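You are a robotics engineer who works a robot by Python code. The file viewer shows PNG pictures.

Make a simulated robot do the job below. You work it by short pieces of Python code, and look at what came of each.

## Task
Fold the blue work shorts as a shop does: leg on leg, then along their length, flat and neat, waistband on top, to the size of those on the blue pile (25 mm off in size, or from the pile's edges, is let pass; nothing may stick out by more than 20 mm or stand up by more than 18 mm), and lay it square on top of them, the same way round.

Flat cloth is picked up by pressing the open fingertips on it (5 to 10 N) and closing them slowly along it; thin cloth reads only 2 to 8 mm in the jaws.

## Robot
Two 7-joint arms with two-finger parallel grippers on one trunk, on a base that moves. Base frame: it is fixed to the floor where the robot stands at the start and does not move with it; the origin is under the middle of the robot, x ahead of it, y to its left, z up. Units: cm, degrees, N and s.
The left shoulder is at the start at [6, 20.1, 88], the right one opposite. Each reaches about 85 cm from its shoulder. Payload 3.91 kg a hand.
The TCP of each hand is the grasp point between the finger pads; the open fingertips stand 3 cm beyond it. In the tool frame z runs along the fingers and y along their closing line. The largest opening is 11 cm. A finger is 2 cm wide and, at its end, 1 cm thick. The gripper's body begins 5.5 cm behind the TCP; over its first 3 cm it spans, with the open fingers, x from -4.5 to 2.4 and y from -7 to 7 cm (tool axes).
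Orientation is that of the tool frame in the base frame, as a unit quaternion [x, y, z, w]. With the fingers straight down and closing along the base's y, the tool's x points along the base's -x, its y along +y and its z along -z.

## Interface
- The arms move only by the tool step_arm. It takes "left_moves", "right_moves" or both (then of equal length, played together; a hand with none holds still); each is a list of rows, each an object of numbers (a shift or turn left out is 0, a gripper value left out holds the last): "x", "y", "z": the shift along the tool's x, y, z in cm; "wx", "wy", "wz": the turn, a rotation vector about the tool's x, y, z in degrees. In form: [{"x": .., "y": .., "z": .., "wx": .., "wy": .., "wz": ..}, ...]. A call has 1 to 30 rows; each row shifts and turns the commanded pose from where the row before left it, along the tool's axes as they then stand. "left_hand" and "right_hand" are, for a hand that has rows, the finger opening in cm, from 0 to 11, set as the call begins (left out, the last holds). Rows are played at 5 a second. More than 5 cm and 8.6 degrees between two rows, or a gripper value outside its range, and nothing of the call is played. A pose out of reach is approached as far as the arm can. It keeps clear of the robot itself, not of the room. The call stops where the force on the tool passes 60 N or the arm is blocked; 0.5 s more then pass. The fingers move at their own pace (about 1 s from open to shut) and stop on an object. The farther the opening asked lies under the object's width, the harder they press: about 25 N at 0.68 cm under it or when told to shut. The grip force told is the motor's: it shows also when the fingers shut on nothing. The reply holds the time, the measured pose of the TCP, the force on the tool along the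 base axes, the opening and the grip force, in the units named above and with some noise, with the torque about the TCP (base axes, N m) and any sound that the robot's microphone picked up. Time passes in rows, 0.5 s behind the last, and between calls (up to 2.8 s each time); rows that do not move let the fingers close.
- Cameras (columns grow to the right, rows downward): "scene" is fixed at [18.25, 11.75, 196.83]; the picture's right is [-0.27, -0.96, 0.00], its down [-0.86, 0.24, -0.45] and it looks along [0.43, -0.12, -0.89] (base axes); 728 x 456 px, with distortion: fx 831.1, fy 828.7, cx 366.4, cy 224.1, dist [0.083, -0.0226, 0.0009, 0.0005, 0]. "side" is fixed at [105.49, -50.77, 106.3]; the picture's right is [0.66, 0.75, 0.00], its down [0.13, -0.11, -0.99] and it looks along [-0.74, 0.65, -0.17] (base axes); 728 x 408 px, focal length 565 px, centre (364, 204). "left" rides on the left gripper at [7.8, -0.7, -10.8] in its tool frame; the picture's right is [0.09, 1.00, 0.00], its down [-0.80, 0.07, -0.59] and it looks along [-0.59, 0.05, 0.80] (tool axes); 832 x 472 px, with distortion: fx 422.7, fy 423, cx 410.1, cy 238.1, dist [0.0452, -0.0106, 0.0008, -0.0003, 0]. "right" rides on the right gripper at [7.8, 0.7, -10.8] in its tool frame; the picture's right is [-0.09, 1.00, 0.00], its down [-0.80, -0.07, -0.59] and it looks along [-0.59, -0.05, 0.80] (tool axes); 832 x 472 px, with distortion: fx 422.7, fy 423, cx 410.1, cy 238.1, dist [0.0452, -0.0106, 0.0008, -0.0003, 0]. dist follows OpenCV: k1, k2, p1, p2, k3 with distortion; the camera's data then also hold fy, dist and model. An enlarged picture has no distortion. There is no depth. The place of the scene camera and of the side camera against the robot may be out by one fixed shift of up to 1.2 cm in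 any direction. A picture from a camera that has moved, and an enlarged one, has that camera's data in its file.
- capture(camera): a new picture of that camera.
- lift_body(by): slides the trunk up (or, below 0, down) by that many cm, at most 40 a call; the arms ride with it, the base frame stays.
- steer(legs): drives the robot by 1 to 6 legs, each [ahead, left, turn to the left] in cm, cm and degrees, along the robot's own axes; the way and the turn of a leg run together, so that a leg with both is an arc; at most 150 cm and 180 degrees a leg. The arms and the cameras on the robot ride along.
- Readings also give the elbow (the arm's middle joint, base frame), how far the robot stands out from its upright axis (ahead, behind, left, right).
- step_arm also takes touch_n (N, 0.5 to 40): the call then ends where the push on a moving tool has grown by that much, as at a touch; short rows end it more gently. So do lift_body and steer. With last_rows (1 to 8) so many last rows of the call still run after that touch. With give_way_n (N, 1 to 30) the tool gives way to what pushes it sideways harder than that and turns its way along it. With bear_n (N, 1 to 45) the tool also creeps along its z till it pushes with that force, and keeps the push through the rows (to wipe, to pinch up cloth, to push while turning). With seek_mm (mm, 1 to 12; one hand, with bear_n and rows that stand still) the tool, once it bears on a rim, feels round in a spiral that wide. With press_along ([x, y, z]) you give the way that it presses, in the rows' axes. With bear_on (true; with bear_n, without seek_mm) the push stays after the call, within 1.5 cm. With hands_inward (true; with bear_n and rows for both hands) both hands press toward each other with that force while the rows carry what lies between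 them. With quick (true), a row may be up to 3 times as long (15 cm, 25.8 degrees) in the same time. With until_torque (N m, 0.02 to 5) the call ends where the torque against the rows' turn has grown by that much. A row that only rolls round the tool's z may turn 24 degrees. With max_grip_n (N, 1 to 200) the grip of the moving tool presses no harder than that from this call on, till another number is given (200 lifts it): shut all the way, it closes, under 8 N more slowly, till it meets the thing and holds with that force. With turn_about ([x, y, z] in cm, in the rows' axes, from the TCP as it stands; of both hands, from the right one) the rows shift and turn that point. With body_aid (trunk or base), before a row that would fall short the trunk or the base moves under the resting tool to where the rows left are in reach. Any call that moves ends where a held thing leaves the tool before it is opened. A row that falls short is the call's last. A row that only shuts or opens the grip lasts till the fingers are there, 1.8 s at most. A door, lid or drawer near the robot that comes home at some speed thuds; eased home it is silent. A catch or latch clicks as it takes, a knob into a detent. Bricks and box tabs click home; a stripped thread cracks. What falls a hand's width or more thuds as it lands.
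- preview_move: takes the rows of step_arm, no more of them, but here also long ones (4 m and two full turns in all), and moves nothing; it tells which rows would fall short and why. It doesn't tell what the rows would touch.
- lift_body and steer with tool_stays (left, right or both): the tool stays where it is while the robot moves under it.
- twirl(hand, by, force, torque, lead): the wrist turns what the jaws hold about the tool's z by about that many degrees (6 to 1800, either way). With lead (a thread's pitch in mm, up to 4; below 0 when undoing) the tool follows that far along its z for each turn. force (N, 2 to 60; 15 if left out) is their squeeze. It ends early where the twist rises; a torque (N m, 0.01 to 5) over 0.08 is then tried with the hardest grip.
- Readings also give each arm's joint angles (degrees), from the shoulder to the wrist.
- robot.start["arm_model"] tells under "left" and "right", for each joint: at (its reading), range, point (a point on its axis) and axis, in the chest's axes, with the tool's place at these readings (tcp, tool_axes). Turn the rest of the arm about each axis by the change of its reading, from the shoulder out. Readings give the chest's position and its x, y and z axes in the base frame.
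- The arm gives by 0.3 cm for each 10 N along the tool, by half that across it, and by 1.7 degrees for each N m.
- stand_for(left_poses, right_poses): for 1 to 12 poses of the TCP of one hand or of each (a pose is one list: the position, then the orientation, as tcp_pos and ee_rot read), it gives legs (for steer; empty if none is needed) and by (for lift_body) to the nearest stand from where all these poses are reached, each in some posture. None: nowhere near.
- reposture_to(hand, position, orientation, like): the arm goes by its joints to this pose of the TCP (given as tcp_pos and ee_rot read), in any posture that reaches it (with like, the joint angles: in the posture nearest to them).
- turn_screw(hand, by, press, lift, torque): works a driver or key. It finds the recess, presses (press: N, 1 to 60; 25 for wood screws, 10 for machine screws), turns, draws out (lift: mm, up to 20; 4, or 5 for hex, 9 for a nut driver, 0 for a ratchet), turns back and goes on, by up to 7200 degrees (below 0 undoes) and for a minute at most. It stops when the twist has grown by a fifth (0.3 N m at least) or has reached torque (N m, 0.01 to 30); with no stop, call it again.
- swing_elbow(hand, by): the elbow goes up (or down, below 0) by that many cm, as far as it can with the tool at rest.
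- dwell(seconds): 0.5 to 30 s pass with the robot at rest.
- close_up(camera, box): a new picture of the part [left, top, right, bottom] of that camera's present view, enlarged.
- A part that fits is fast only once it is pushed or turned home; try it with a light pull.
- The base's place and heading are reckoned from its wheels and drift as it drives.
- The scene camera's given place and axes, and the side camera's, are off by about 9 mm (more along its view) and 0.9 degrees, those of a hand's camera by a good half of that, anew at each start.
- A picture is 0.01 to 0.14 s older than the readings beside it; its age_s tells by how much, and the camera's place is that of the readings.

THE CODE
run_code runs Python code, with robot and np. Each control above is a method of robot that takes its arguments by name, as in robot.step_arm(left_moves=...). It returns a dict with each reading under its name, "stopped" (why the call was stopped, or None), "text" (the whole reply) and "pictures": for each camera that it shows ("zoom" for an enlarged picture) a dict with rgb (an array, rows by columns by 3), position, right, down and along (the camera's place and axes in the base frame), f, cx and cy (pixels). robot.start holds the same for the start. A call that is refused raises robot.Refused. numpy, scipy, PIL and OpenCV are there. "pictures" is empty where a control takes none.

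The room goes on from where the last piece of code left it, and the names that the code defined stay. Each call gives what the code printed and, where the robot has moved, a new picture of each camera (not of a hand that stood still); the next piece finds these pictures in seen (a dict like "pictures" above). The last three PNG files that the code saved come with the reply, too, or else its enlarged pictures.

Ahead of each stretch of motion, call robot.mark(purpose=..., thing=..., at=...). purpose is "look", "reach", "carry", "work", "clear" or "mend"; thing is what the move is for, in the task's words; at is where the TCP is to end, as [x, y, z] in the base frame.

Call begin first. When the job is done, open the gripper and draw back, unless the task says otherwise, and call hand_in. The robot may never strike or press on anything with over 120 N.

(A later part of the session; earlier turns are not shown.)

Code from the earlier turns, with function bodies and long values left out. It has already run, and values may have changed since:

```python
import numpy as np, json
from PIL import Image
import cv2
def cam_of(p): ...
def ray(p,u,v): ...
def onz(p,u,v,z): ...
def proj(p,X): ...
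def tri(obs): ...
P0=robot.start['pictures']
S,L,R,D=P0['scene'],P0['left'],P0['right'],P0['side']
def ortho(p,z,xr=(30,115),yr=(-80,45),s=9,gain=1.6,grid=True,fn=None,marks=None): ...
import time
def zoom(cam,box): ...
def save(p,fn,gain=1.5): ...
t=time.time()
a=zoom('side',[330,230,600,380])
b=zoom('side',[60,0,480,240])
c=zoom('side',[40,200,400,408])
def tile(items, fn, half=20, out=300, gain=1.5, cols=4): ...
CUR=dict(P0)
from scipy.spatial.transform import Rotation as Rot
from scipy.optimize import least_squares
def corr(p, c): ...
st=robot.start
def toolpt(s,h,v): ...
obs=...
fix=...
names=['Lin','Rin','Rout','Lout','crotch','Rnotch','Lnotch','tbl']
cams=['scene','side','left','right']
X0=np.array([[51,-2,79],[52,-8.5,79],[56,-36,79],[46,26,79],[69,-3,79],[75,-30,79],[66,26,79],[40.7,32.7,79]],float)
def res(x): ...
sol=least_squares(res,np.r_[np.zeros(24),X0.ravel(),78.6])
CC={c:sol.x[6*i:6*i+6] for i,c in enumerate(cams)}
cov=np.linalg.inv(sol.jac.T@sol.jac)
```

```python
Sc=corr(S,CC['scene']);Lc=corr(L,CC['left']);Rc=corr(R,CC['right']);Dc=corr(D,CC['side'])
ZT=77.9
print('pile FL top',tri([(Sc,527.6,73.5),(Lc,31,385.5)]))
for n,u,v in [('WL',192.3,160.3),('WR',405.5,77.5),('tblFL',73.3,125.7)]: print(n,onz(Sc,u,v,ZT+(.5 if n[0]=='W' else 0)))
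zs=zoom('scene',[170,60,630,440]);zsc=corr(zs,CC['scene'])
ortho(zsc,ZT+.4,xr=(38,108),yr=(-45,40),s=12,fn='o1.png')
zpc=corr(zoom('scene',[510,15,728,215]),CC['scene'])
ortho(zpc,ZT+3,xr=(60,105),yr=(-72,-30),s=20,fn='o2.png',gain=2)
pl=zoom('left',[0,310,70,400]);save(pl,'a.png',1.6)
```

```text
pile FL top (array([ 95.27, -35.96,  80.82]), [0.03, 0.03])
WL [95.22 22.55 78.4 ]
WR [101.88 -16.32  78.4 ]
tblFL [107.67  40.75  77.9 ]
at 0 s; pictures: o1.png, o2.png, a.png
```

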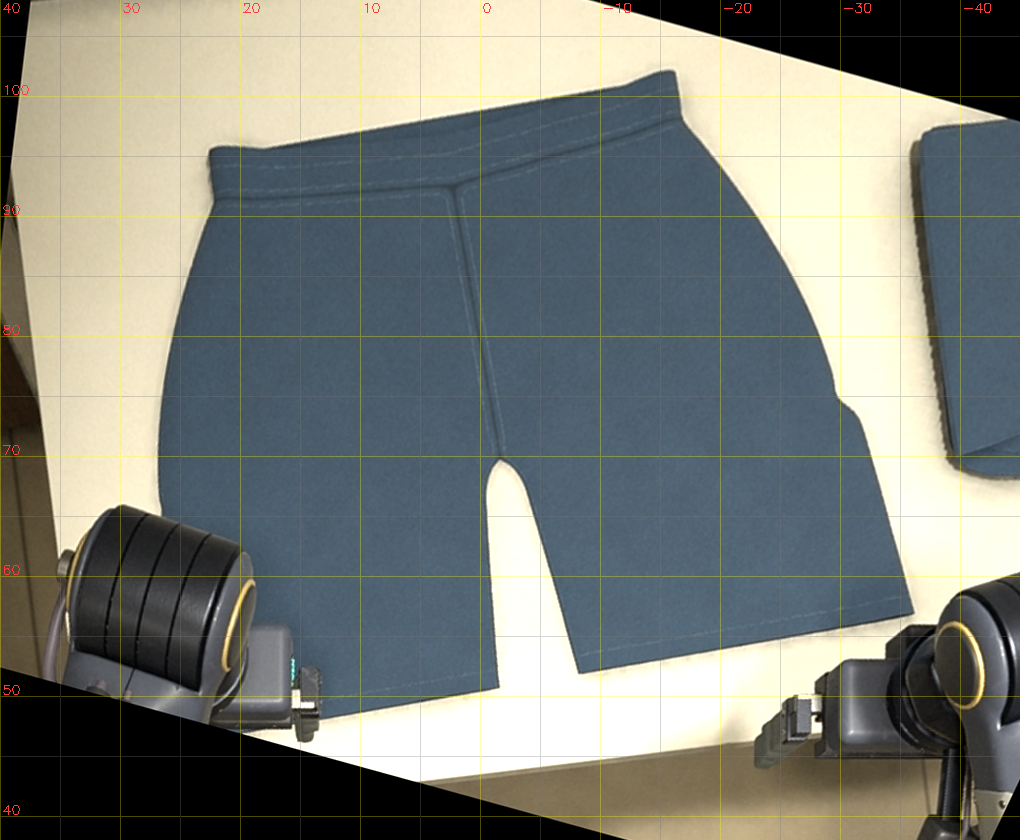

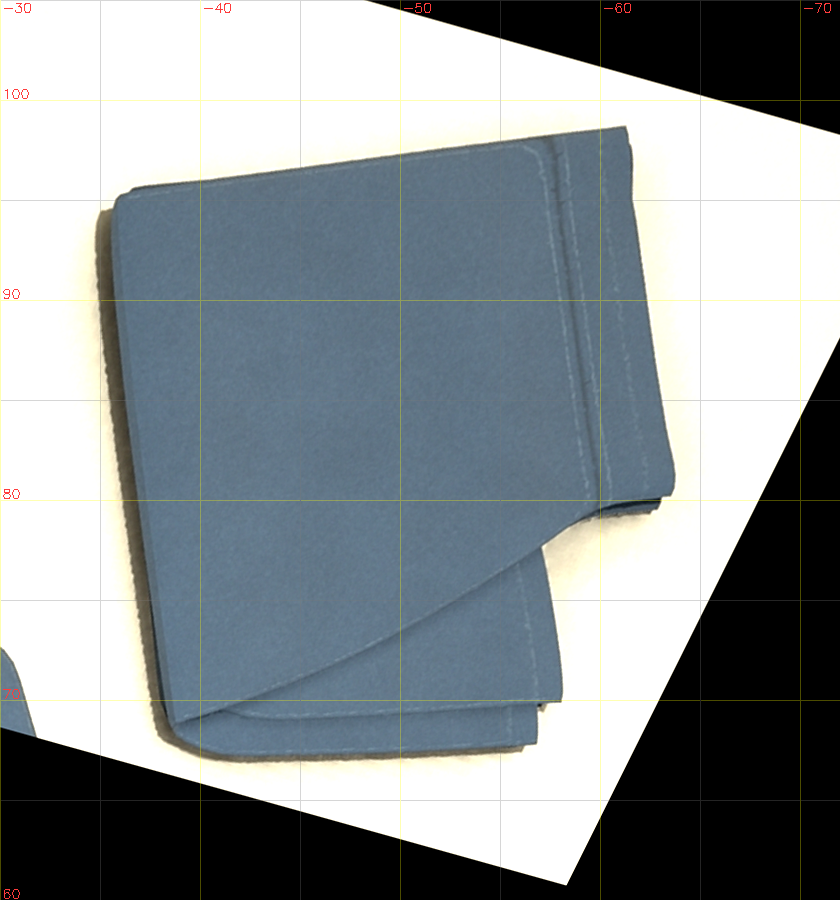

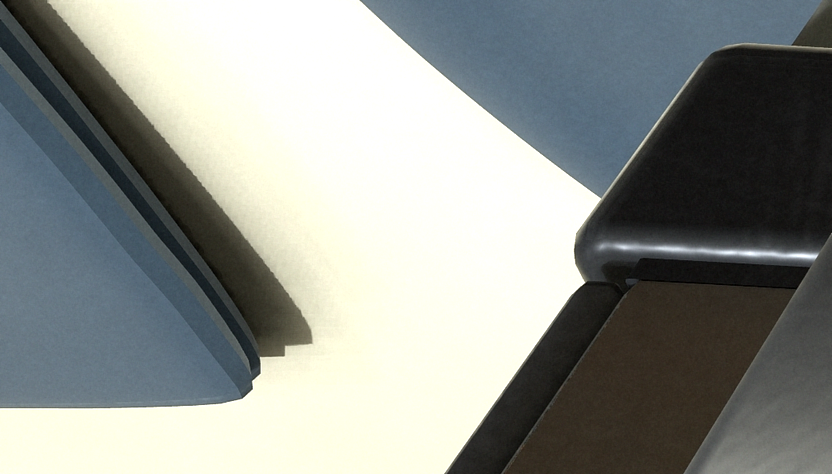

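```python
print('right leg foot',onz(Rc,221,29,0),'left foot?',onz(Lc,462,5,0))
print('table right corner',onz(Rc,10,191,ZT), onz(Rc,400,112,ZT),onz(Rc,830,29,ZT))
for n,(u,v) in {'plat front right top':(125,316),'plat front right bottom':(127,361),'plat front left top':(341,268),'column':(152,364)}.items():
    o,d=ray(Dc,u,v)
    print(n,[ (o+d*(y-o[1])/d[1]).round(1) for y in ((-24,-22,-20) if 'right' in n else (20,22,24) if 'left' in n else (-10,-5,0))])
TH=np.radians(9.64);O=np.array([51.15,-4.95]);U=np.array([np.cos(TH),np.sin(TH)]);V=np.array([-U[1],U[0]])
def W(u,v,z): return np.r_[O+u*U+v*V,z]
R0=Rot.from_quat([0,1,0,0])
def ori(yaw,fwd=0,side=0):
    # yaw about z; fwd: fingers point ahead; side: fingers point to the left (turn about the yawed x)
    return Rot.from_euler('z',yaw,degrees=True)*Rot.from_euler('x',side,degrees=True)*Rot.from_euler('y',-fwd,degrees=True)*R0
def rows_between(poses):
    rows=[]
    for (p0,r0),(p1,r1) in zip(poses[:-1],poses[1:]):
        d=r0.inv().apply(np.array(p1)-np.array(p0));w=np.degrees((r0.inv()*r1).as_rotvec())
        rows.append(dict(zip(['x','y','z','wx','wy','wz'],[round(float(t),4) for t in np.r_[d,w]])))
    return rows
def pose(s,h): return (np.array(s[h+'_tcp_pos'],float),Rot.from_quat(s[h+'_ee_rot']))
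def pl(p): return [float(t) for t in np.r_[p[0],p[1].as_quat()]]
def tip(pt,r): return (np.array(pt)-r.apply([0,0,3.]),r)
a=tip(W(43,16.7,ZT+.5),ori(9.64,30));b=tip(W(5,27.7,ZT+.5),ori(9.64))
print(robot.stand_for(left_poses=[pl(b)],right_poses=[pl(a)]))
print(robot.stand_for(left_poses=[pl(a)],right_poses=[pl(b)]))
print(robot.stand_for(left_poses=[pl(tip([100,0,79],ori(0)))]))
print(robot.stand_for(left_poses=[pl(tip([110,20,79],ori(0)))]))
print(robot.stand_for(left_poses=[pl(tip([125,0,79],ori(0)))]))
r=robot.preview_move(left_moves=rows_between([pose(st,'left'),b]),right_moves=rows_between([pose(st,'right'),a]));print(r)
```

```text
right leg foot [ 48.87 -69.67   0.  ] left foot? [45.59 32.75  0.  ]
table right corner [ 50.92 -65.75  77.9 ] [ 45.63 -22.96  77.9 ] [41.95 14.95 77.9 ]
plat front right top [array([ 17.8, -24. ,  73.4]), array([ 11.2, -22. ,  71. ]), array([  4.6, -20. ,  68.5])]
plat front right bottom [array([ 17. , -24. ,  65.7]), array([ 10.3, -22. ,  62.7]), array([  3.7, -20. ,  59.6])]
plat front left top [array([16. , 20. , 72.1]), array([13.5, 22. , 71.2]), array([11. , 24. , 70.2])]
column [array([-12.5, -10. ,  49.9]), array([-27.1,  -5. ,  43. ]), array([-41.6,   0. ,  36.1])]
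{'stopped': None, 'text': 'legs: [[30.0, 0.0, 0.0], [0.0, 0.0, 30.0]]\nby: 0.0', 'legs': [[30.0, 0.0, 0.0], [0.0, 0.0, 30.0]], 'by': 0.0, 'pictures': {}}
{'stopped': None, 'text': 'legs: [[22.5, 0.0, 0.0]]\nby: 0.0', 'legs': [[22.5, 0.0, 0.0]], 'by': 0.0, 'pictures': {}}
{'stopped': None, 'text': 'legs: [[45.0, -30.0, 0.0]]\nby: 0.0', 'legs': [[45.0, -30.0, 0.0]], 'by': 0.0, 'pictures': {}}
{'stopped': None, 'text': 'legs: [[45.0, -7.5, 0.0], [0.0, 0.0, -30.0]]\nby: 20.0', 'legs': [[45.0, -7.5, 0.0], [0.0, 0.0, -30.0]], 'by': 20.0, 'pictures': {}}
{'stopped': None, 'text': 'legs: None\nby: None', 'legs': None, 'by': None, 'pictures': {}}
{'stopped': None, 'text': 'right hand would fall short: row 1 (row 1: joint 4 at its end (1 is at the shoulder); short by 27.9 cm and 12.0 degrees; no clear posture reaches the last pose from here; it does with the base 30.0 cm ahead and 0.0 to the left; with body_aid the robot looks for a place from which the rows are in reach)', 'right hand would fall short': 'row 1 (row 1: joint 4 at its end (1 is at the shoulder); short by 27.9 cm and 12.0 degrees; no clear posture reaches the last pose from here; it does with the base 30.0 cm ahead and 0.0 to the left; with body_aid the robot looks for a place from which the rows are in reach)', 'pictures': {}}
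at 0 s; pictures: scene, side
```

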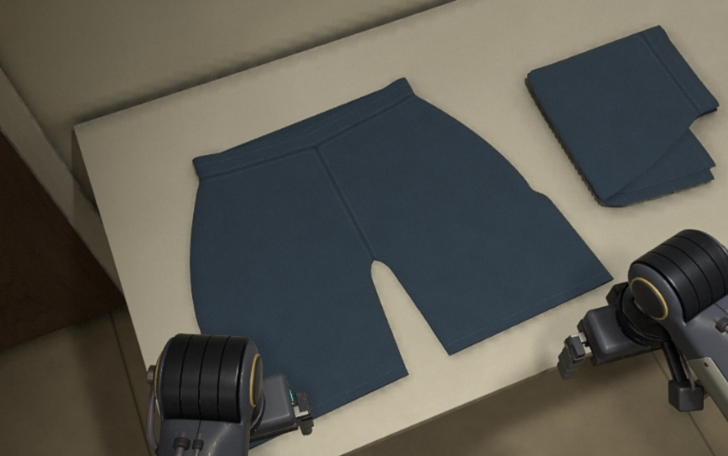

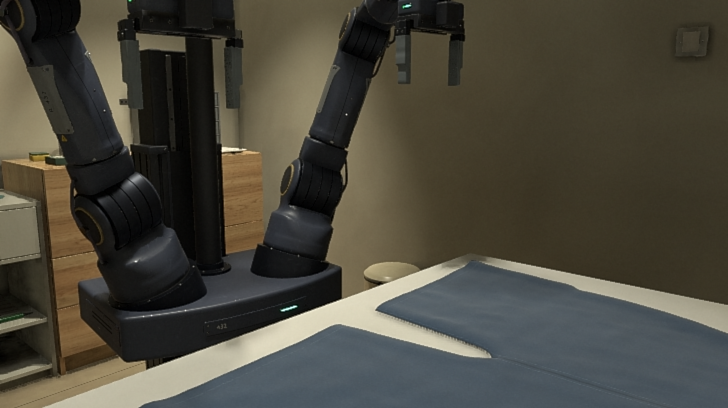

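```python
def prev1(h,p,r,via=None):
    ps=[pose(st,h)]+(via or [])+[(np.array(p,float),r)]
    return robot.preview_move(**{h+'_moves':rows_between(ps)})['text']
t=time.time()
for x in (42,36,30,24):
    for z in (18,30):
        print(x,z,prev1('left',[x,20,z],ori(0),via=[(np.array([42,30,75.]),ori(0)),(np.array([42,30,45.]),ori(0))])[:330])
print(time.time()-t)
```

```text
42 18 left hand would fall short: row 3 (row 3: joint 2 at its end (1 is at the shoulder); short by 1.1 cm and 0.0 degrees; the last pose is in reach with the trunk moved by -5.0 cm; with body_aid the robot looks for a place from which the rows are in reach)
42 30 every row is in reach
36 18 left hand would fall short: row 3 (row 3: joint 2 at its end (1 is at the shoulder); short by 1.1 cm and 0.0 degrees; another posture of the arm reaches the last pose; with body_aid the robot looks for a place from which the rows are in reach)
36 30 every row is in reach
30 18 every row is in reach
30 30 every row is in reach
24 18 left hand would fall short: row 3 (row 3: the arm would meet the robot's body; short by 4.5 cm and 0.0 degrees; no clear posture reaches the last pose from here; it does with the base -10.0 cm ahead and 0.0 to the left; with body_aid the robot looks for a place from which the rows are in reach)
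24 30 every row is in reach
1.5884084701538086
at 0 s; pictures: scene, side
```

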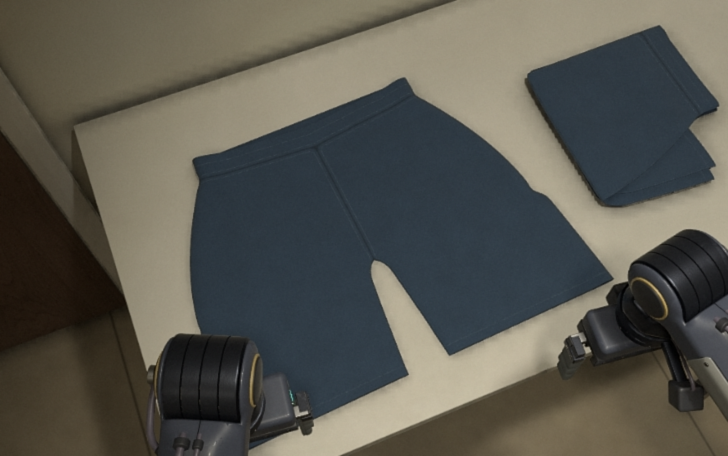

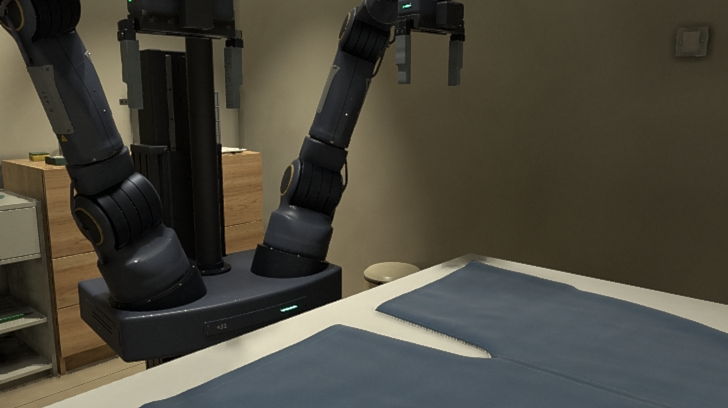

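```python
import re
def short(t):
    return re.sub(r'\(1 is at the shoulder\)|; with body_aid.*?in reach|would fall short','',t)
for ang in (0,20,40,60,90):
    a=np.radians(ang);e=np.array([np.cos(a),np.sin(a),0])
    via=[(np.array([42,30,75.]),ori(0)),(e*44+[0,0,42.],ori(ang)),(e*38+[0,0,22.],ori(ang))]
    if ang>45: via.insert(1,(e*50+[0,0,72.],ori(ang)))
    print(ang,short(prev1('left',e*15+[0,0,18.],ori(ang),via=via))[:200])
    for rr in (34,31,28,25):
        print('   ',rr,short(prev1('left',e*rr+[0,0,18.],ori(ang),via=via))[:140])
```

```text
0 left hand : row 3, 4 (row 3: joint 2 at its end ; short by 3.0 cm and 0.0 degrees; no clear posture reaches the last pose from here; it does with the base -20.0 cm ahead and 0.0 to the left and the tr
    34 left hand : row 3, 4 (row 3: joint 2 at its end ; short by 3.0 cm and 0.0 degrees; the last pose is in reach with the trunk moved by -10.0 c
    31 left hand : row 3, 4 (row 3: joint 2 at its end ; short by 3.0 cm and 0.0 degrees; no clear posture reaches the last pose from here; it does
    28 left hand : row 3, 4 (row 3: joint 2 at its end ; short by 3.0 cm and 0.0 degrees; no clear posture reaches the last pose from here; it does
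    25 left hand : row 3, 4 (row 3: joint 2 at its end ; short by 3.0 cm and 0.0 degrees; no clear posture reaches the last pose from here; it does
20 left hand : row 4 (row 4: joint 2 at its end ; short by 17.4 cm and 0.0 degrees; no clear posture reaches the last pose from here; it does with the base -14.1 cm ahead and -14.1 to the left)
    34 left hand : row 4 (row 4: joint 2 at its end ; short by 3.0 cm and 0.0 degrees; the last pose is in reach with the trunk moved by -5.0 cm)
    31 left hand : row 4 (row 4: joint 2 at its end ; short by 4.7 cm and 0.0 degrees; no clear posture reaches the last pose from here; it does wi
    28 left hand : row 4 (row 4: joint 2 at its end ; short by 6.7 cm and 0.0 degrees; no clear posture reaches the last pose from here; it does wi
    25 left hand : row 4 (row 4: joint 2 at its end ; short by 9.0 cm and 0.0 degrees; no clear posture reaches the last pose from here; it does wi
40 left hand : row 4 (row 4: the arm would meet the robot's body; short by 14.7 cm and 0.0 degrees; no clear posture reaches the last pose from here; it does with the base -14.1 cm ahead and -14.1 to the
    34 every row is in reach
    31 left hand : row 4 (row 4: the arm would meet the robot's body; short by 0.5 cm and 0.0 degrees; no clear posture reaches the last pose from 
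    28 left hand : row 4 (row 4: the arm would meet the robot's body; short by 3.7 cm and 0.0 degrees; no clear posture reaches the last pose from 
    25 left hand : row 4 (row 4: the arm would meet the robot's body; short by 6.5 cm and 0.0 degrees; no clear posture reaches the last pose from 
60 left hand : row 5 (row 5: the arm would meet the robot's body; short by 14.7 cm and 0.0 degrees; no clear posture reaches the last pose from here; it does with the base -14.1 cm ahead and -14.1 to the
    34 every row is in reach
    31 left hand : row 5 (row 5: the arm would meet the robot's body; short by 0.5 cm and 0.0 degrees; no clear posture reaches the last pose from 
    28 left hand : row 5 (row 5: the arm would meet the robot's body; short by 3.7 cm and 0.0 degrees; no clear posture reaches the last pose from 
    25 left hand : row 5 (row 5: the arm would meet the robot's body; short by 6.7 cm and 0.0 degrees; no clear posture reaches the last pose from 
90 left hand : row 5 (row 5: the arm would meet the robot's body; short by 14.7 cm and 0.0 degrees; no clear posture reaches the last pose from here; it does with the base 0.0 cm ahead and -20.0 to the l
    34 every row is in reach
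    31 left hand : row 5 (row 5: the arm would meet the robot's body; short by 0.5 cm and 0.0 degrees; no clear posture reaches the last pose from 
    28 left hand : row 5 (row 5: the arm would meet the robot's body; short by 3.7 cm and 0.0 degrees; no clear posture reaches the last pose from 
    25 left hand : row 5 (row 5: the arm would meet the robot's body; short by 6.7 cm and 0.0 degrees; no clear posture reaches the last pose from
at 0 s; pictures: scene, side
```

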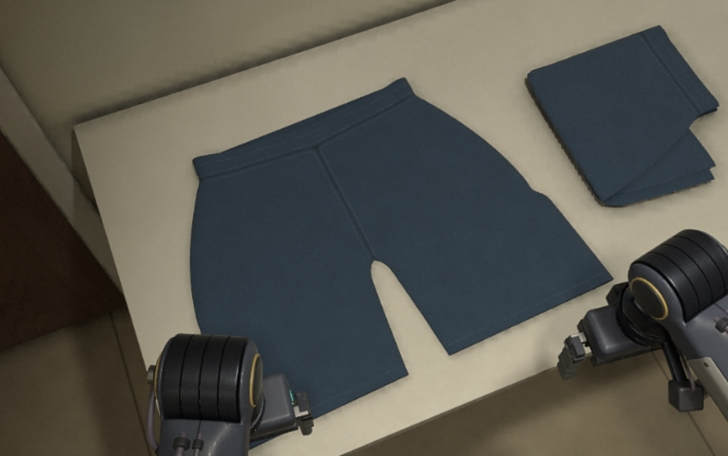

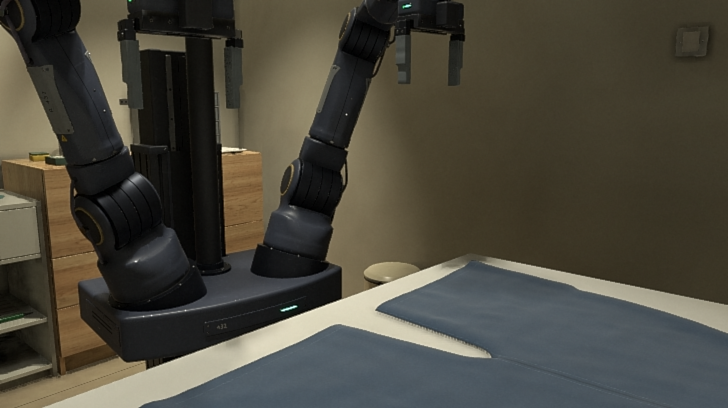

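```python
YAW=9.64
def to_now(p,r,b):
    # pose as seen from a would-be stand b=(x,y,heading,dz), put into the present stand
    Rb=Rot.from_euler('z',b[2],degrees=True)
    return (Rb.inv().apply(np.array(p)-[b[0],b[1],b[3]]),Rb.inv()*r)
def fold_path(fw,fh,side,n=8,yw=0,yh=0):
    A=[];B=[]
    A.append(tip(W(43,16.7,ZT+12),ori(YAW+yw,fw)));B.append(tip(W(5,27.7,ZT+12),ori(YAW+yh,fh)))
    A.append(tip(W(43,16.7,ZT),ori(YAW+yw,fw)));B.append(tip(W(5,27.7,ZT),ori(YAW+yh,fh)))
    for k in range(n+1):
        ph=np.pi*k/n;s=side*k/n
        A.append(tip(W(43,14.2*np.cos(ph),ZT+.5+.75*14.2*np.sin(ph)),ori(YAW+yw,fw,s)))
        B.append(tip(W(5,25.2*np.cos(ph),ZT+.5+.7*25.2*np.sin(ph)),ori(YAW+yh,fh,s)))
    A.append(tip(W(43,-22,ZT+3),ori(YAW+yw,fw,side)));B.append(tip(W(5,-33,ZT+3),ori(YAW+yh,fh,side)))
    return A,B
def edge_d(x,y): # distance in front of the table's near edge
    return -((x-39.5)*np.cos(np.radians(7))+(y-32.4)*np.sin(np.radians(7)))
def stand_ok(b):
    if np.hypot(b[0]-44,b[1]-28)<34 or np.hypot(b[0]-50,b[1]+69)<34: return False
    Rb=Rot.from_euler('z',b[2],degrees=True)
    c=Rb.apply([[13,24,0],[13,-24,0],[17,0,0],[-8,24,0],[-8,-24,0]])+[b[0],b[1],0]
    d=min(edge_d(q[0],q[1]) for q in c)
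    return d>3 if b[3]<21 else d>-8
def test(b,LP,RP):
    lm=rows_between([pose(st,'left')]+[to_now(p,r,b) for p,r in LP])
    rm=rows_between([pose(st,'right')]+[to_now(p,r,b) for p,r in RP])
    return short(robot.preview_move(left_moves=lm,right_moves=rm)['text'])
A,B=fold_path(35,0,20)
t=time.time()
for b in [(20,3,-20,24),(25,0,0,24),(22,3,-10,24),(25,-5,-20,24),(15,10,-30,24),(20,0,0,10)]:
    print('waist=left',b,stand_ok(b),test(b,A,B)[:400])
for b in [(27,-22,20,24),(27,-15,30,24),(25,-25,30,24),(30,-30,20,24),(25,-10,10,24),(22,-20,20,10)]:
    print('waist=right',b,stand_ok(b),test(b,B,A)[:400])
print(time.time()-t)
save(zoom('left',[420,0,560,80]),'a.png',2.5);save(zoom('right',[0,0,300,210]),'b.png',2.5)
```

```text
waist=left (20, 3, -20, 24) True left hand : row 8, 11, 12 (row 8: the arm would meet the other arm; short by 1.6 cm and 1.0 degrees; no clear posture reaches the last pose from here; it does with the base 20.0 cm ahead and 0.0 to the left)
right hand : row 3, 4, 5, 6, 7, 8 (row 3: the arm would meet the robot's body; short by 1.5 cm and 0.0 degrees; another posture of the arm reaches the last pose)
waist=left (25, 0, 0, 24) False left hand : row 2, 10, 11, 12 (row 2: the arm would meet the other arm; short by 2.9 cm and 0.0 degrees; no clear posture reaches the last pose from here; it does with the base 14.1 cm ahead and -14.1 to the left)
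right hand : row 2 (row 2: the arm would meet the robot's body; short by 4.1 cm and 0.0 degrees; another posture of the arm reaches the last pose)
waist=left (22, 3, -10, 24) False left hand : row 10, 11, 12 (row 10: joint 4 at its end ; short by 2.3 cm and 1.0 degrees; no clear posture reaches the last pose from here; it does with the base 20.0 cm ahead and 0.0 to the left)
right hand : row 2 (row 2: the arm would meet the robot's body; short by 4.1 cm and 0.0 degrees; another posture of the arm reaches the last pose)
waist=left (25, -5, -20, 24) True left hand : row 1 (row 1: the arm would meet the other arm; short by 12.5 cm and 11.0 degrees; another posture of the arm reaches the last pose)
right hand : row 1 (row 1: the arm would meet the other arm; short by 20.3 cm and 8.0 degrees; another posture of the arm reaches the last pose)
waist=left (15, 10, -30, 24) True left hand : row 9, 10, 11, 12 (row 9: joint 4 at its end ; short by 1.0 cm and 1.0 degrees; no clear posture reaches the last pose from here; it does with the base 20.0 cm ahead and 0.0 to the left)
right hand : row 2 (row 2: the arm would meet the robot's body; short by 3.4 cm and 0.0 degrees; another posture of the arm reaches the last pose)
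waist=left (20, 0, 0, 10) True left hand : row 1, 9, 10, 11, 12 (row 1: the arm would meet the other arm; short by 3.0 cm and 3.0 degrees; no clear posture reaches the last pose from here; it does with the base 14.1 cm ahead and -14.1 to the left)
right hand : row 1, 2 (row 1: the arm would meet the other arm; short by 3.7 cm and 1.0 degrees; another posture of the arm reaches the last pose)
waist=right (27, -22, 20, 24) True left hand : row 9, 11 (row 9: the arm would meet the other arm; short by 1.0 cm and 0.0 degrees; another posture of the arm reaches the last pose)
right hand : row 1, 2, 3, 4 (row 1: joint 4 at its end ; short by 2.9 cm and 2.0 degrees; another posture of the arm reaches the last pose)
waist=right (27, -15, 30, 24) True left hand : row 8, 9 (row 8: the arm would meet the other arm; short by 4.2 cm and 1.0 degrees; no clear posture reaches the last pose from here; it does with the base -7.1 cm ahead and -7.1 to the left; it does with the tool turned by [-28.0, 10.0, 0.0] degrees about the base axes)
waist=right (25, -25, 30, 24) True left hand : row 11, 12 (row 11: the arm would meet the robot's body; short by 4.4 cm and 1.0 degrees; another posture of the arm reaches the last pose)
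right hand : row 1, 2, 3, 4 (row 1: joint 4 at its end ; short by 2.9 cm and 2.0 degrees; another posture of the arm reaches the last pose)
waist=right (30, -30, 20, 24) True left hand : row 11, 12 (row 11: the arm would meet the robot's body; short by 3.7 cm and 1.0 degrees; the last pose is in reach with the trunk moved by -5.0 cm)
right hand : row 1, 2, 3, 4, 5 (row 1: joint 4 at its end ; short by 10.1 cm and 5.0 degrees; another posture of the arm reaches the last pose)
waist=right (25, -10, 10, 24) True left hand : row 9, 12 (row 9: the arm would meet the other arm; short by 7.6 cm and 2.0 degrees; no clear posture reaches the last pose from here; it does with the base 0.0 cm ahead and -10.0 to the left; it does with the tool turned by [-30.0, 0.0, 0.0] degrees about the base axes)
waist=right (22, -20, 20, 10) True left hand : row 9, 10, 11, 12 (row 9: the arm would meet the other arm; short by 8.2 cm and 2.0 degrees; another posture of the arm reaches the last pose)
right hand : row 1, 2, 3, 4 (row 1: joint 4 at its end ; short by 6.8 cm and 4.0 degrees; another posture of the arm reaches the last pose)
13.861583471298218
at 0 s; pictures: scene, side, a.png, b.png
```

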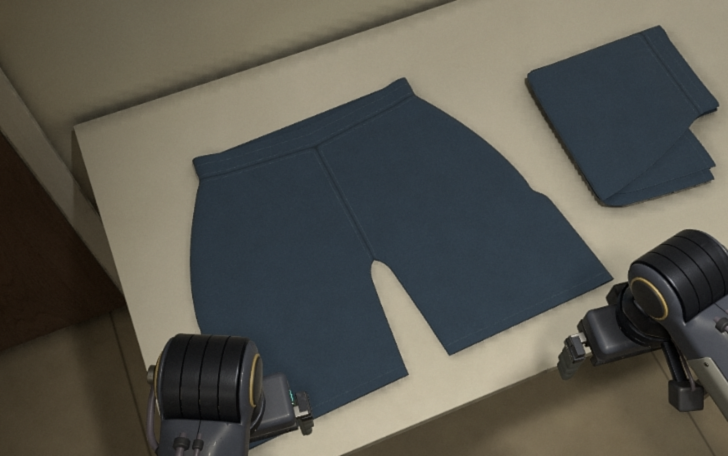

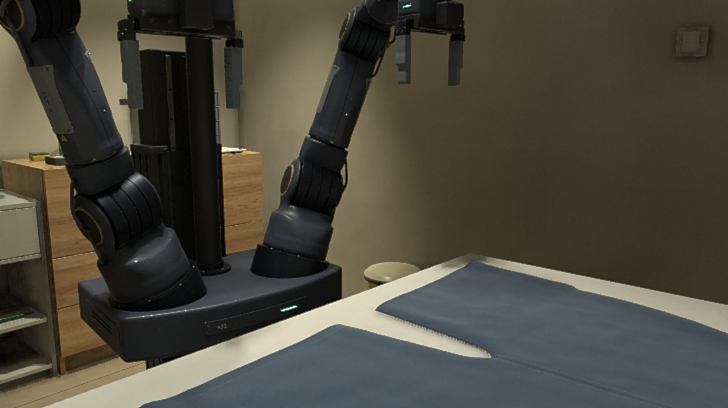

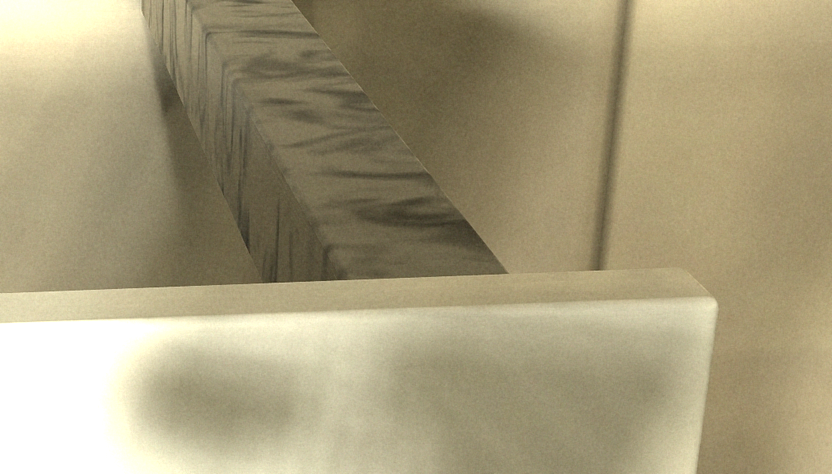

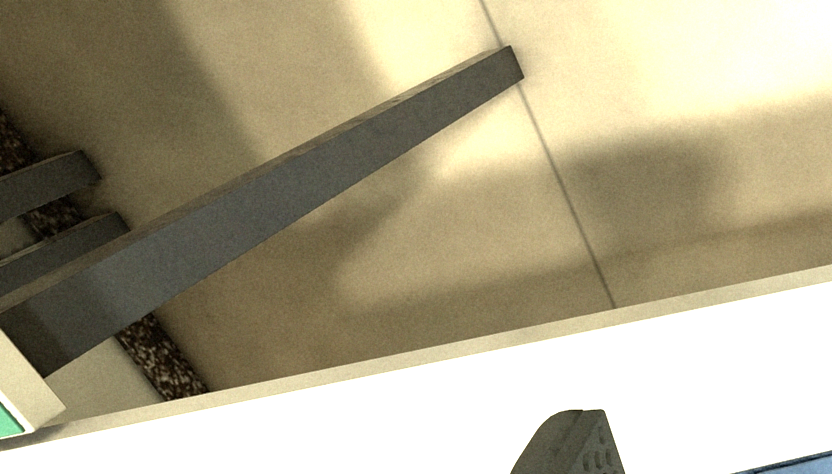

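```python
def fold2(b1,ride,fw,fh,side,waist='right',ext=0):
    b2=(b1[0]-V[0]*ride,b1[1]-V[1]*ride,b1[2],b1[3])
    A=[];B=[]
    def add(b,va,za,vb,zb,s):
        A.append(to_now(*tip(W(43+ext,va,ZT+za),ori(YAW,fw,s)),b));B.append(to_now(*tip(W(5-ext,vb,ZT+zb),ori(YAW,fh,s)),b))
    add(b1,16.7+ext,10,27.7+ext,10,0);add(b1,16.7+ext,0,27.7+ext,0,0)
    add(b1,12,5,20,10,0);add(b1,ride/2,9,ride/2+1,17,side*.4)
    add(b2,-12,5,-19,11,side*.8);add(b2,-14,.5,-25,.5,side);add(b2,-21-ext,3,-32-ext,3,side)
    LP,RP=(B,A) if waist=='right' else (A,B)
    return stand_ok(b1),stand_ok(b2),short(robot.preview_move(left_moves=rows_between([pose(st,'left')]+LP),right_moves=rows_between([pose(st,'right')]+RP))['text'])
def brief(t): return re.sub(r'; (no clear|another|the last|it does)[^)]*','',t).replace('\n',' | ')
for b1 in [(25,-9,20,22),(25,-9,28,22),(26,-12,20,22),(23,-7,25,22),(22,-9,20,8),(22,-9,28,0)]:
  for fw,fh in ((28,0),(28,-15)):
    r=fold2(b1,19,fw,fh,20);print('R',b1,fw,fh,r[:2],brief(r[2]))
for b1 in [(16,8,-20,22),(14,11,-30,22),(19,4,-20,22),(16,8,-30,8),(16,8,-20,0)]:
  for fw,fh in ((28,0),(28,-15)):
    r=fold2(b1,19,fw,fh,20,'left');print('L',b1,fw,fh,r[:2],brief(r[2]))
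```

```text
R (25, -9, 20, 22) 28 0 (np.True_, np.True_) left hand : row 7 (row 7: the arm would meet the robot's body; short by 5.9 cm and 0.0 degrees)
R (25, -9, 20, 22) 28 -15 (np.True_, np.True_) every row is in reach
R (25, -9, 28, 22) 28 0 (np.True_, np.True_) left hand : row 6, 7 (row 6: the arm would meet the robot's body; short by 3.4 cm and 1.0 degrees)
R (25, -9, 28, 22) 28 -15 (np.True_, np.True_) every row is in reach
R (26, -12, 20, 22) 28 0 (np.True_, np.True_) left hand : row 7 (row 7: the arm would meet the robot's body; short by 5.4 cm and 0.0 degrees)
R (26, -12, 20, 22) 28 -15 (np.True_, np.True_) every row is in reach
R (23, -7, 25, 22) 28 0 (np.True_, np.True_) left hand : row 6, 7 (row 6: the arm would meet the robot's body; short by 1.4 cm and 0.0 degrees)
R (23, -7, 25, 22) 28 -15 (np.True_, np.True_) every row is in reach
R (22, -9, 20, 8) 28 0 (np.True_, np.True_) left hand : row 5, 6, 7 (row 5: the arm would meet the other arm; short by 1.0 cm and 1.0 degrees)
R (22, -9, 20, 8) 28 -15 (np.True_, np.True_) left hand : row 5, 6, 7 (row 5: the arm would meet the other arm; short by 4.2 cm and 3.0 degrees)
R (22, -9, 28, 0) 28 0 (np.False_, np.False_) left hand : row 5, 6, 7 (row 5: the arm would meet the other arm; short by 0.5 cm and 0.0 degrees)
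R (22, -9, 28, 0) 28 -15 (np.False_, np.False_) left hand : row 5, 6, 7 (row 5: the arm would meet the other arm; short by 3.6 cm and 2.0 degrees)
L (16, 8, -20, 22) 28 0 (np.True_, np.True_) left hand : row 7 (row 7: joint 4 at its end ; short by 0.8 cm and 0.0 degrees)
L (16, 8, -20, 22) 28 -15 (np.True_, np.True_) left hand : row 7 (row 7: joint 4 at its end ; short by 0.8 cm and 0.0 degrees)
L (14, 11, -30, 22) 28 0 (np.True_, np.True_) right hand : row 2 (row 2: the arm would meet the robot's body; short by 0.4 cm and 0.0 degrees)
L (14, 11, -30, 22) 28 -15 (np.True_, np.True_) every row is in reach
L (19, 4, -20, 22) 28 0 (np.True_, np.True_) right hand : row 3, 4, 5 (row 3: the arm would meet the robot's body; short by 11.3 cm and 0.0 degrees)
L (19, 4, -20, 22) 28 -15 (np.True_, np.True_) every row is in reach
L (16, 8, -30, 8) 28 0 (np.False_, np.False_) left hand : row 2 (row 2: the arm would meet the other arm; short by 8.9 cm and 0.0 degrees) | right hand : row 1 (row 1: the arm would meet the other arm; short by 6.5 cm and 4.0 degrees)
L (16, 8, -30, 8) 28 -15 (np.False_, np.False_) left hand : row 1 (row 1: the arm would meet the other arm; short by 2.3 cm and 3.0 degrees) | right hand : row 1 (row 1: the arm would meet the other arm; short by 3.6 cm and 3.0 degrees)
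L (16, 8, -20, 0) 28 0 (np.True_, np.False_) left hand : row 1, 7 (row 1: the arm would meet the other arm; short by 1.2 cm and 1.0 degrees) | right hand : row 1 (row 1: the arm would meet the other arm; short by 2.5 cm and 1.0 degrees)
L (16, 8, -20, 0) 28 -15 (np.True_, np.False_) left hand : row 2, 7 (row 2: the arm would meet the other arm; short by 2.4 cm and 0.0 degrees) | right hand : row 1, 2 (row 1: the arm would meet the other arm; short by 8.3 cm and 5.0 degrees)
at 0 s; pictures: scene, side
```

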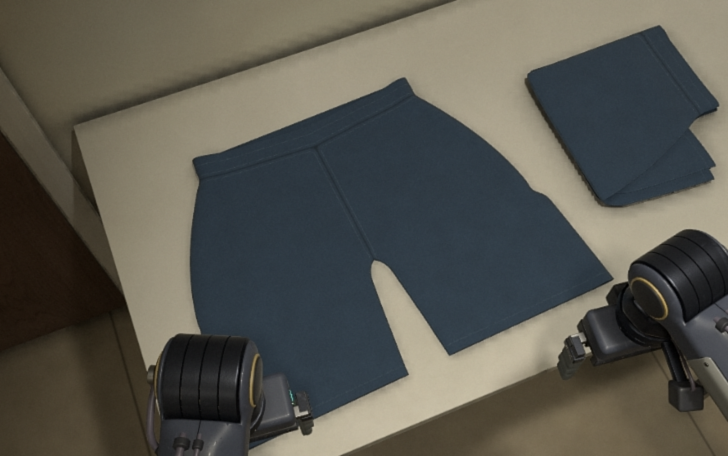

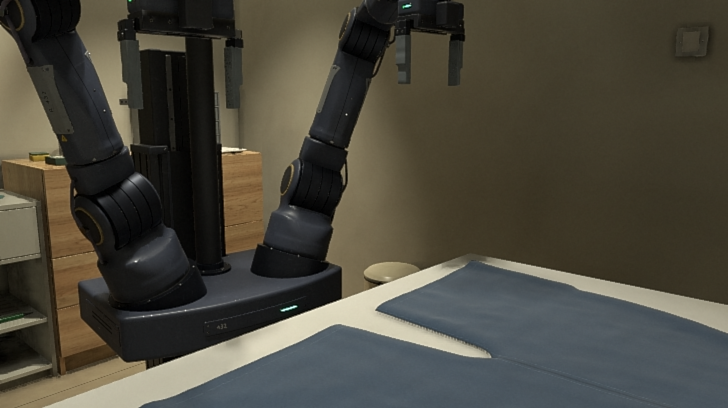

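```python
for b1,ride,fw,fh in [((25,-10,22,24),19,26,-15),((25,-10,22,24),19,22,-18),((25,-10,18,24),19,26,-15),((26,-12,22,24),16,26,-18),((24,-9,22,24),20,26,-15)]:
  for ext in (0,2):
    r=fold2(b1,ride,fw,fh,20,ext=ext);print('R',b1,ride,fw,fh,ext,r[:2],brief(r[2]))
for b in [(27,-18,20,25),(28,-20,15,25),(28,-20,25,25),(29,-17,15,25)]:
  for fw,fh in ((32,-20),(38,-20)):
    A,B=fold_path(fw,fh,15,n=6);print('one',b,fw,fh,stand_ok(b),brief(test(b,B,A)))
```

```text
R (25, -10, 22, 24) 19 26 -15 0 (np.True_, np.True_) every row is in reach
R (25, -10, 22, 24) 19 26 -15 2 (np.True_, np.True_) every row is in reach
R (25, -10, 22, 24) 19 22 -18 0 (np.True_, np.True_) every row is in reach
R (25, -10, 22, 24) 19 22 -18 2 (np.True_, np.True_) right hand : row 2 (row 2: joint 4 at its end ; short by 3.8 cm and 0.0 degrees)
R (25, -10, 18, 24) 19 26 -15 0 (np.True_, np.True_) every row is in reach
R (25, -10, 18, 24) 19 26 -15 2 (np.True_, np.True_) right hand : row 2 (row 2: joint 4 at its end ; short by 5.6 cm and 0.0 degrees)
R (26, -12, 22, 24) 16 26 -18 0 (np.True_, np.True_) every row is in reach
R (26, -12, 22, 24) 16 26 -18 2 (np.True_, np.True_) right hand : row 2 (row 2: joint 4 at its end ; short by 1.2 cm and 0.0 degrees)
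R (24, -9, 22, 24) 20 26 -15 0 (np.True_, np.True_) every row is in reach
R (24, -9, 22, 24) 20 26 -15 2 (np.True_, np.True_) every row is in reach
one (27, -18, 20, 25) 32 -20 True right hand : row 2 (row 2: joint 4 at its end ; short by 5.0 cm and 0.0 degrees)
one (27, -18, 20, 25) 38 -20 True left hand : row 7, 8 (row 7: the arm would meet the other arm; short by 12.9 cm and 3.0 degrees)
one (28, -20, 15, 25) 32 -20 True right hand : row 1, 2, 3, 4 (row 1: joint 4 at its end ; short by 3.3 cm and 2.0 degrees)
one (28, -20, 15, 25) 38 -20 True right hand : row 1, 2, 3 (row 1: joint 4 at its end ; short by 1.3 cm and 1.0 degrees)
one (28, -20, 25, 25) 32 -20 True right hand : row 2 (row 2: joint 4 at its end ; short by 1.7 cm and 0.0 degrees)
one (28, -20, 25, 25) 38 -20 True left hand : row 7, 8 (row 7: the arm would meet the other arm; short by 12.9 cm and 3.0 degrees)
one (29, -17, 15, 25) 32 -20 True right hand : row 2 (row 2: joint 4 at its end ; short by 4.0 cm and 0.0 degrees)
one (29, -17, 15, 25) 38 -20 True left hand : row 7, 8 (row 7: the arm would meet the other arm; short by 12.8 cm and 3.0 degrees)
at 0 s; pictures: scene, side
```

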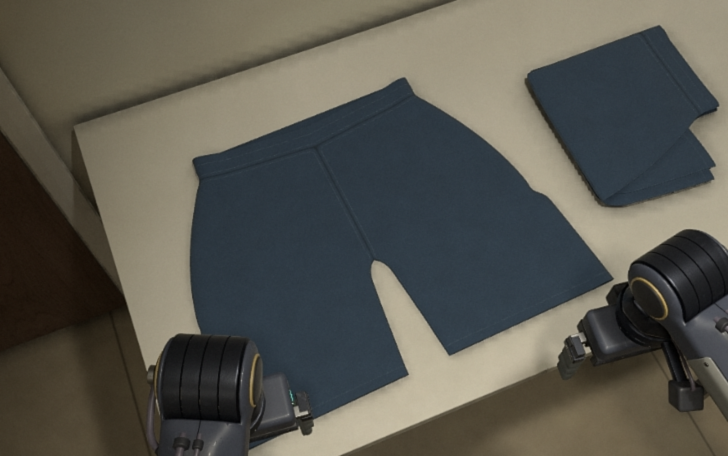

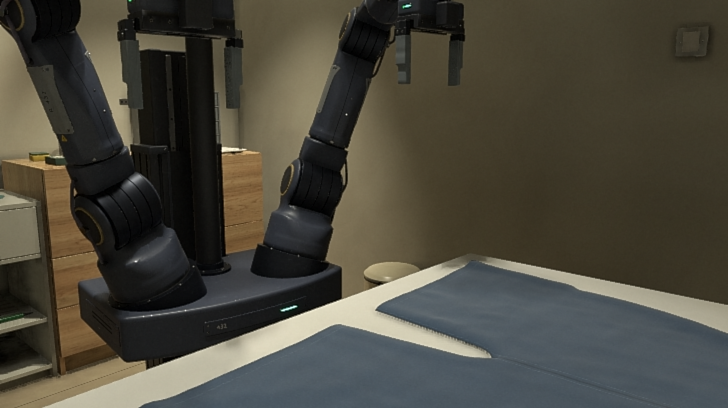

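```python
def show(r):
    global cur
    cur=r
    print('t',r.get('time_s'),'stopped',r['stopped'],'base',r.get('robot x, y, heading'),'chest',r.get('chest position'))
    for h in ('left','right'):
        if h+'_tcp_pos' in r:
            print(' ',h,'tcp',r[h+'_tcp_pos'],'tip',toolpt(r,h,[0,0,3]).round(2),'F',r[h+'_ft_force'],'gap',r[h+'_finger_gap'],r[h+'_finger_force'],'j',r.get(h+'_joint angles'))
    ex=[l for l in r['text'].split('\n') if not re.match(r'(time_s|left_|right_|trunk travel|robot x|stands out|chest )',l)]
    if ex: print('  ',ex)
def leg_to(s,x,y,hd):
    x0,y0,h0=s['robot x, y, heading'];dh=np.radians(hd-h0)
    a=np.radians(h0)+dh/2;d=np.array([x-x0,y-y0])
    k=1/np.sinc(dh/2/np.pi)
    return [round(float(k*(d[0]*np.cos(a)+d[1]*np.sin(a))),2),round(float(k*(-d[0]*np.sin(a)+d[1]*np.cos(a))),2),round(float(hd-h0),2)]
robot.mark(purpose='reach',thing='blue work shorts, left side seam at hem and waistband',at=[float(t) for t in W(5,27.7,ZT+3)])
r=robot.lift_body(by=23,tool_stays='both');show(r)
leg=leg_to(r,25,-9,23);print(leg)
r=robot.steer(legs=[leg]);show(r);print(r['text'])
```

```text
t 3.8 stopped None base [-0.09, -0.25, 0.1] chest [0.16, 0.0, 110.85]
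  left tcp [39.73, 20.16, 111.66] tip [ 39.72  20.17 108.66] F [0.1, -0.2, -0.4] gap 11.0 0.0 j [-10.2, 10.4, 2.4, 104.6, -21.2, 71.0, 20.6]
  right tcp [39.06, -21.49, 108.0] tip [ 39.05 -21.49 105.  ] F [0.0, 0.0, -0.1] gap 11.0 0.1 j [-6.3, 11.1, 2.3, 109.9, -22.7, 64.0, 19.5]
[22.98, -13.69, 22.9]
t 6.1 stopped None base [25.29, -9.09, 23.8] chest [25.37, -8.95, 110.84]
  left tcp [53.55, 25.39, 111.71] tip [ 53.54  25.39 108.71] F [0.0, -0.2, -0.1] gap 11.0 0.1 j [-10.2, 10.4, 2.4, 104.4, -21.2, 71.1, 20.6]
  right tcp [69.61, -13.07, 108.05] tip [ 69.6  -13.07 105.05] F [0.1, 0.1, -0.2] gap 11.0 0.0 j [-6.3, 11.0, 2.3, 109.9, -22.6, 64.1, 19.4]
time_s: 6.1
left_tcp_pos: [53.55, 25.39, 111.71]
left_ee_rot: [-0.205, 0.979, 0.0, -0.002]
left_ft_force: [0.0, -0.2, -0.1]
left_moment: [0.02, 0.0, 0.0]
left_finger_gap: 11.0
left_finger_force: 0.1
left_joint angles: [-10.2, 10.4, 2.4, 104.4, -21.2, 71.1, 20.6]
left_elbow: [23.9, 23.8, 142.5]
right_tcp_pos: [69.61, -13.07, 108.05]
right_ee_rot: [-0.205, 0.979, 0.0, -0.001]
right_ft_force: [0.1, 0.1, -0.2]
right_moment: [-0.02, 0.0, 0.0]
right_finger_gap: 11.0
right_finger_force: 0.0
right_joint angles: [-6.3, 11.0, 2.3, 109.9, -22.6, 64.1, 19.4]
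right_elbow: [48.9, -32.3, 142.3]
trunk travel left (down, up): [-55.3, 3.7]
robot x, y, heading: [25.29, -9.09, 23.8]
stands out: [45.0, 29.0, 37.0, 38.0]
chest position: [25.37, -8.95, 110.84]
chest axes: [[0.9159, 0.4014, -0.0018], [-0.4014, 0.9159, 0.0001], [0.0017, 0.0006, 1.0]]
at 6 s; pictures: scene, right, left, side
```

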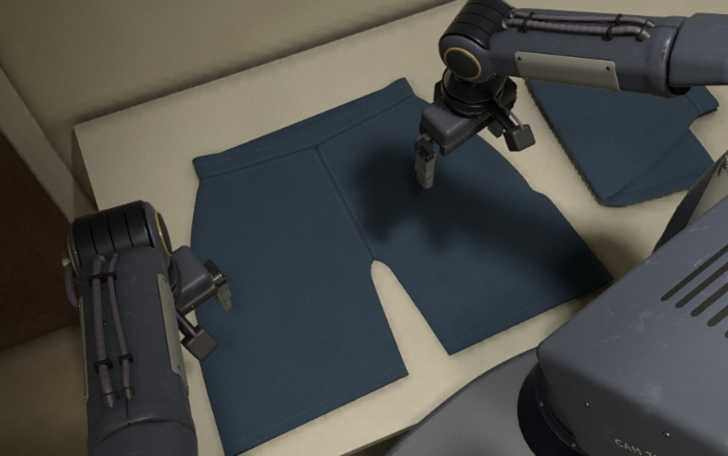

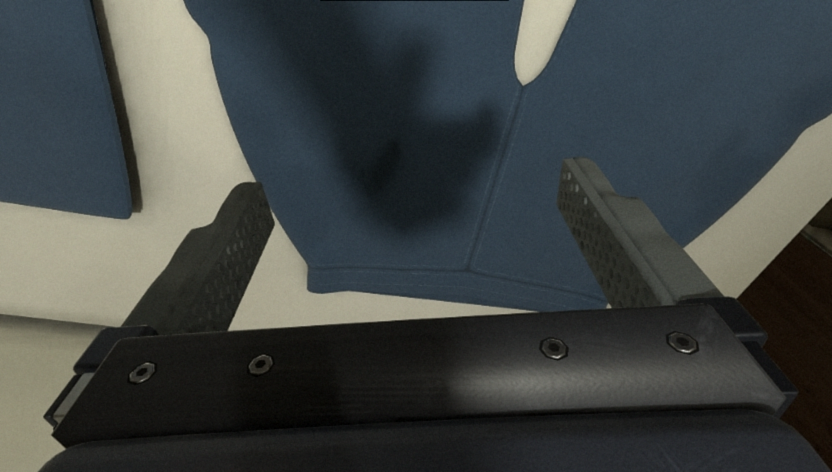

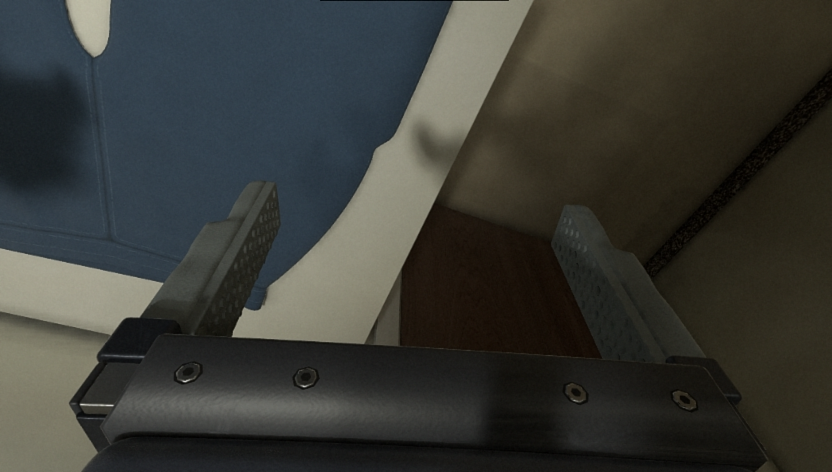

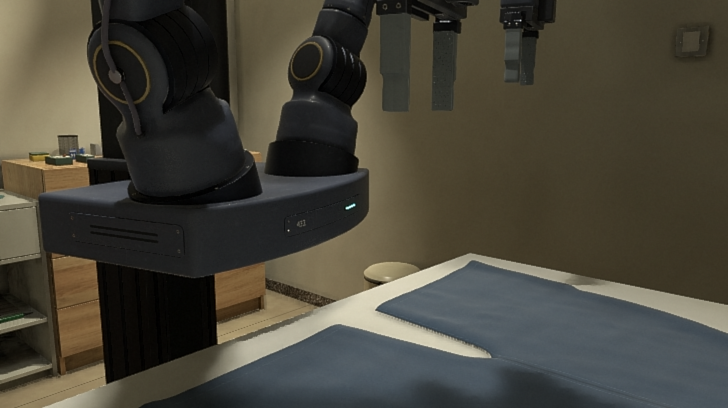

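```python
P1=dict(seen);s1=cur;CUR=dict(seen)
tile([('right',523,86,'crotch'),('right',210,39,'Rnotch'),('right',309,290,'WR'),('right',469,270,'junc'),
('right',129,218,'pileFL'),('right',803,131,'Lnotch'),('left',94,57,'crotch'),('left',110,240,'junc'),
('left',373,150,'Lnotch'),('left',261,308,'WL'),('scene',316,147,'junc'),('scene',425,185,'Rtip+'),
('scene',226,307,'Ltip-'),('side',395,110,'Rt-'),('side',442,110,'Rt+'),('side',519,83,'Lt')],'t1.png',gain=1.7)
```

```text
at 6 s; pictures: t1.png
```

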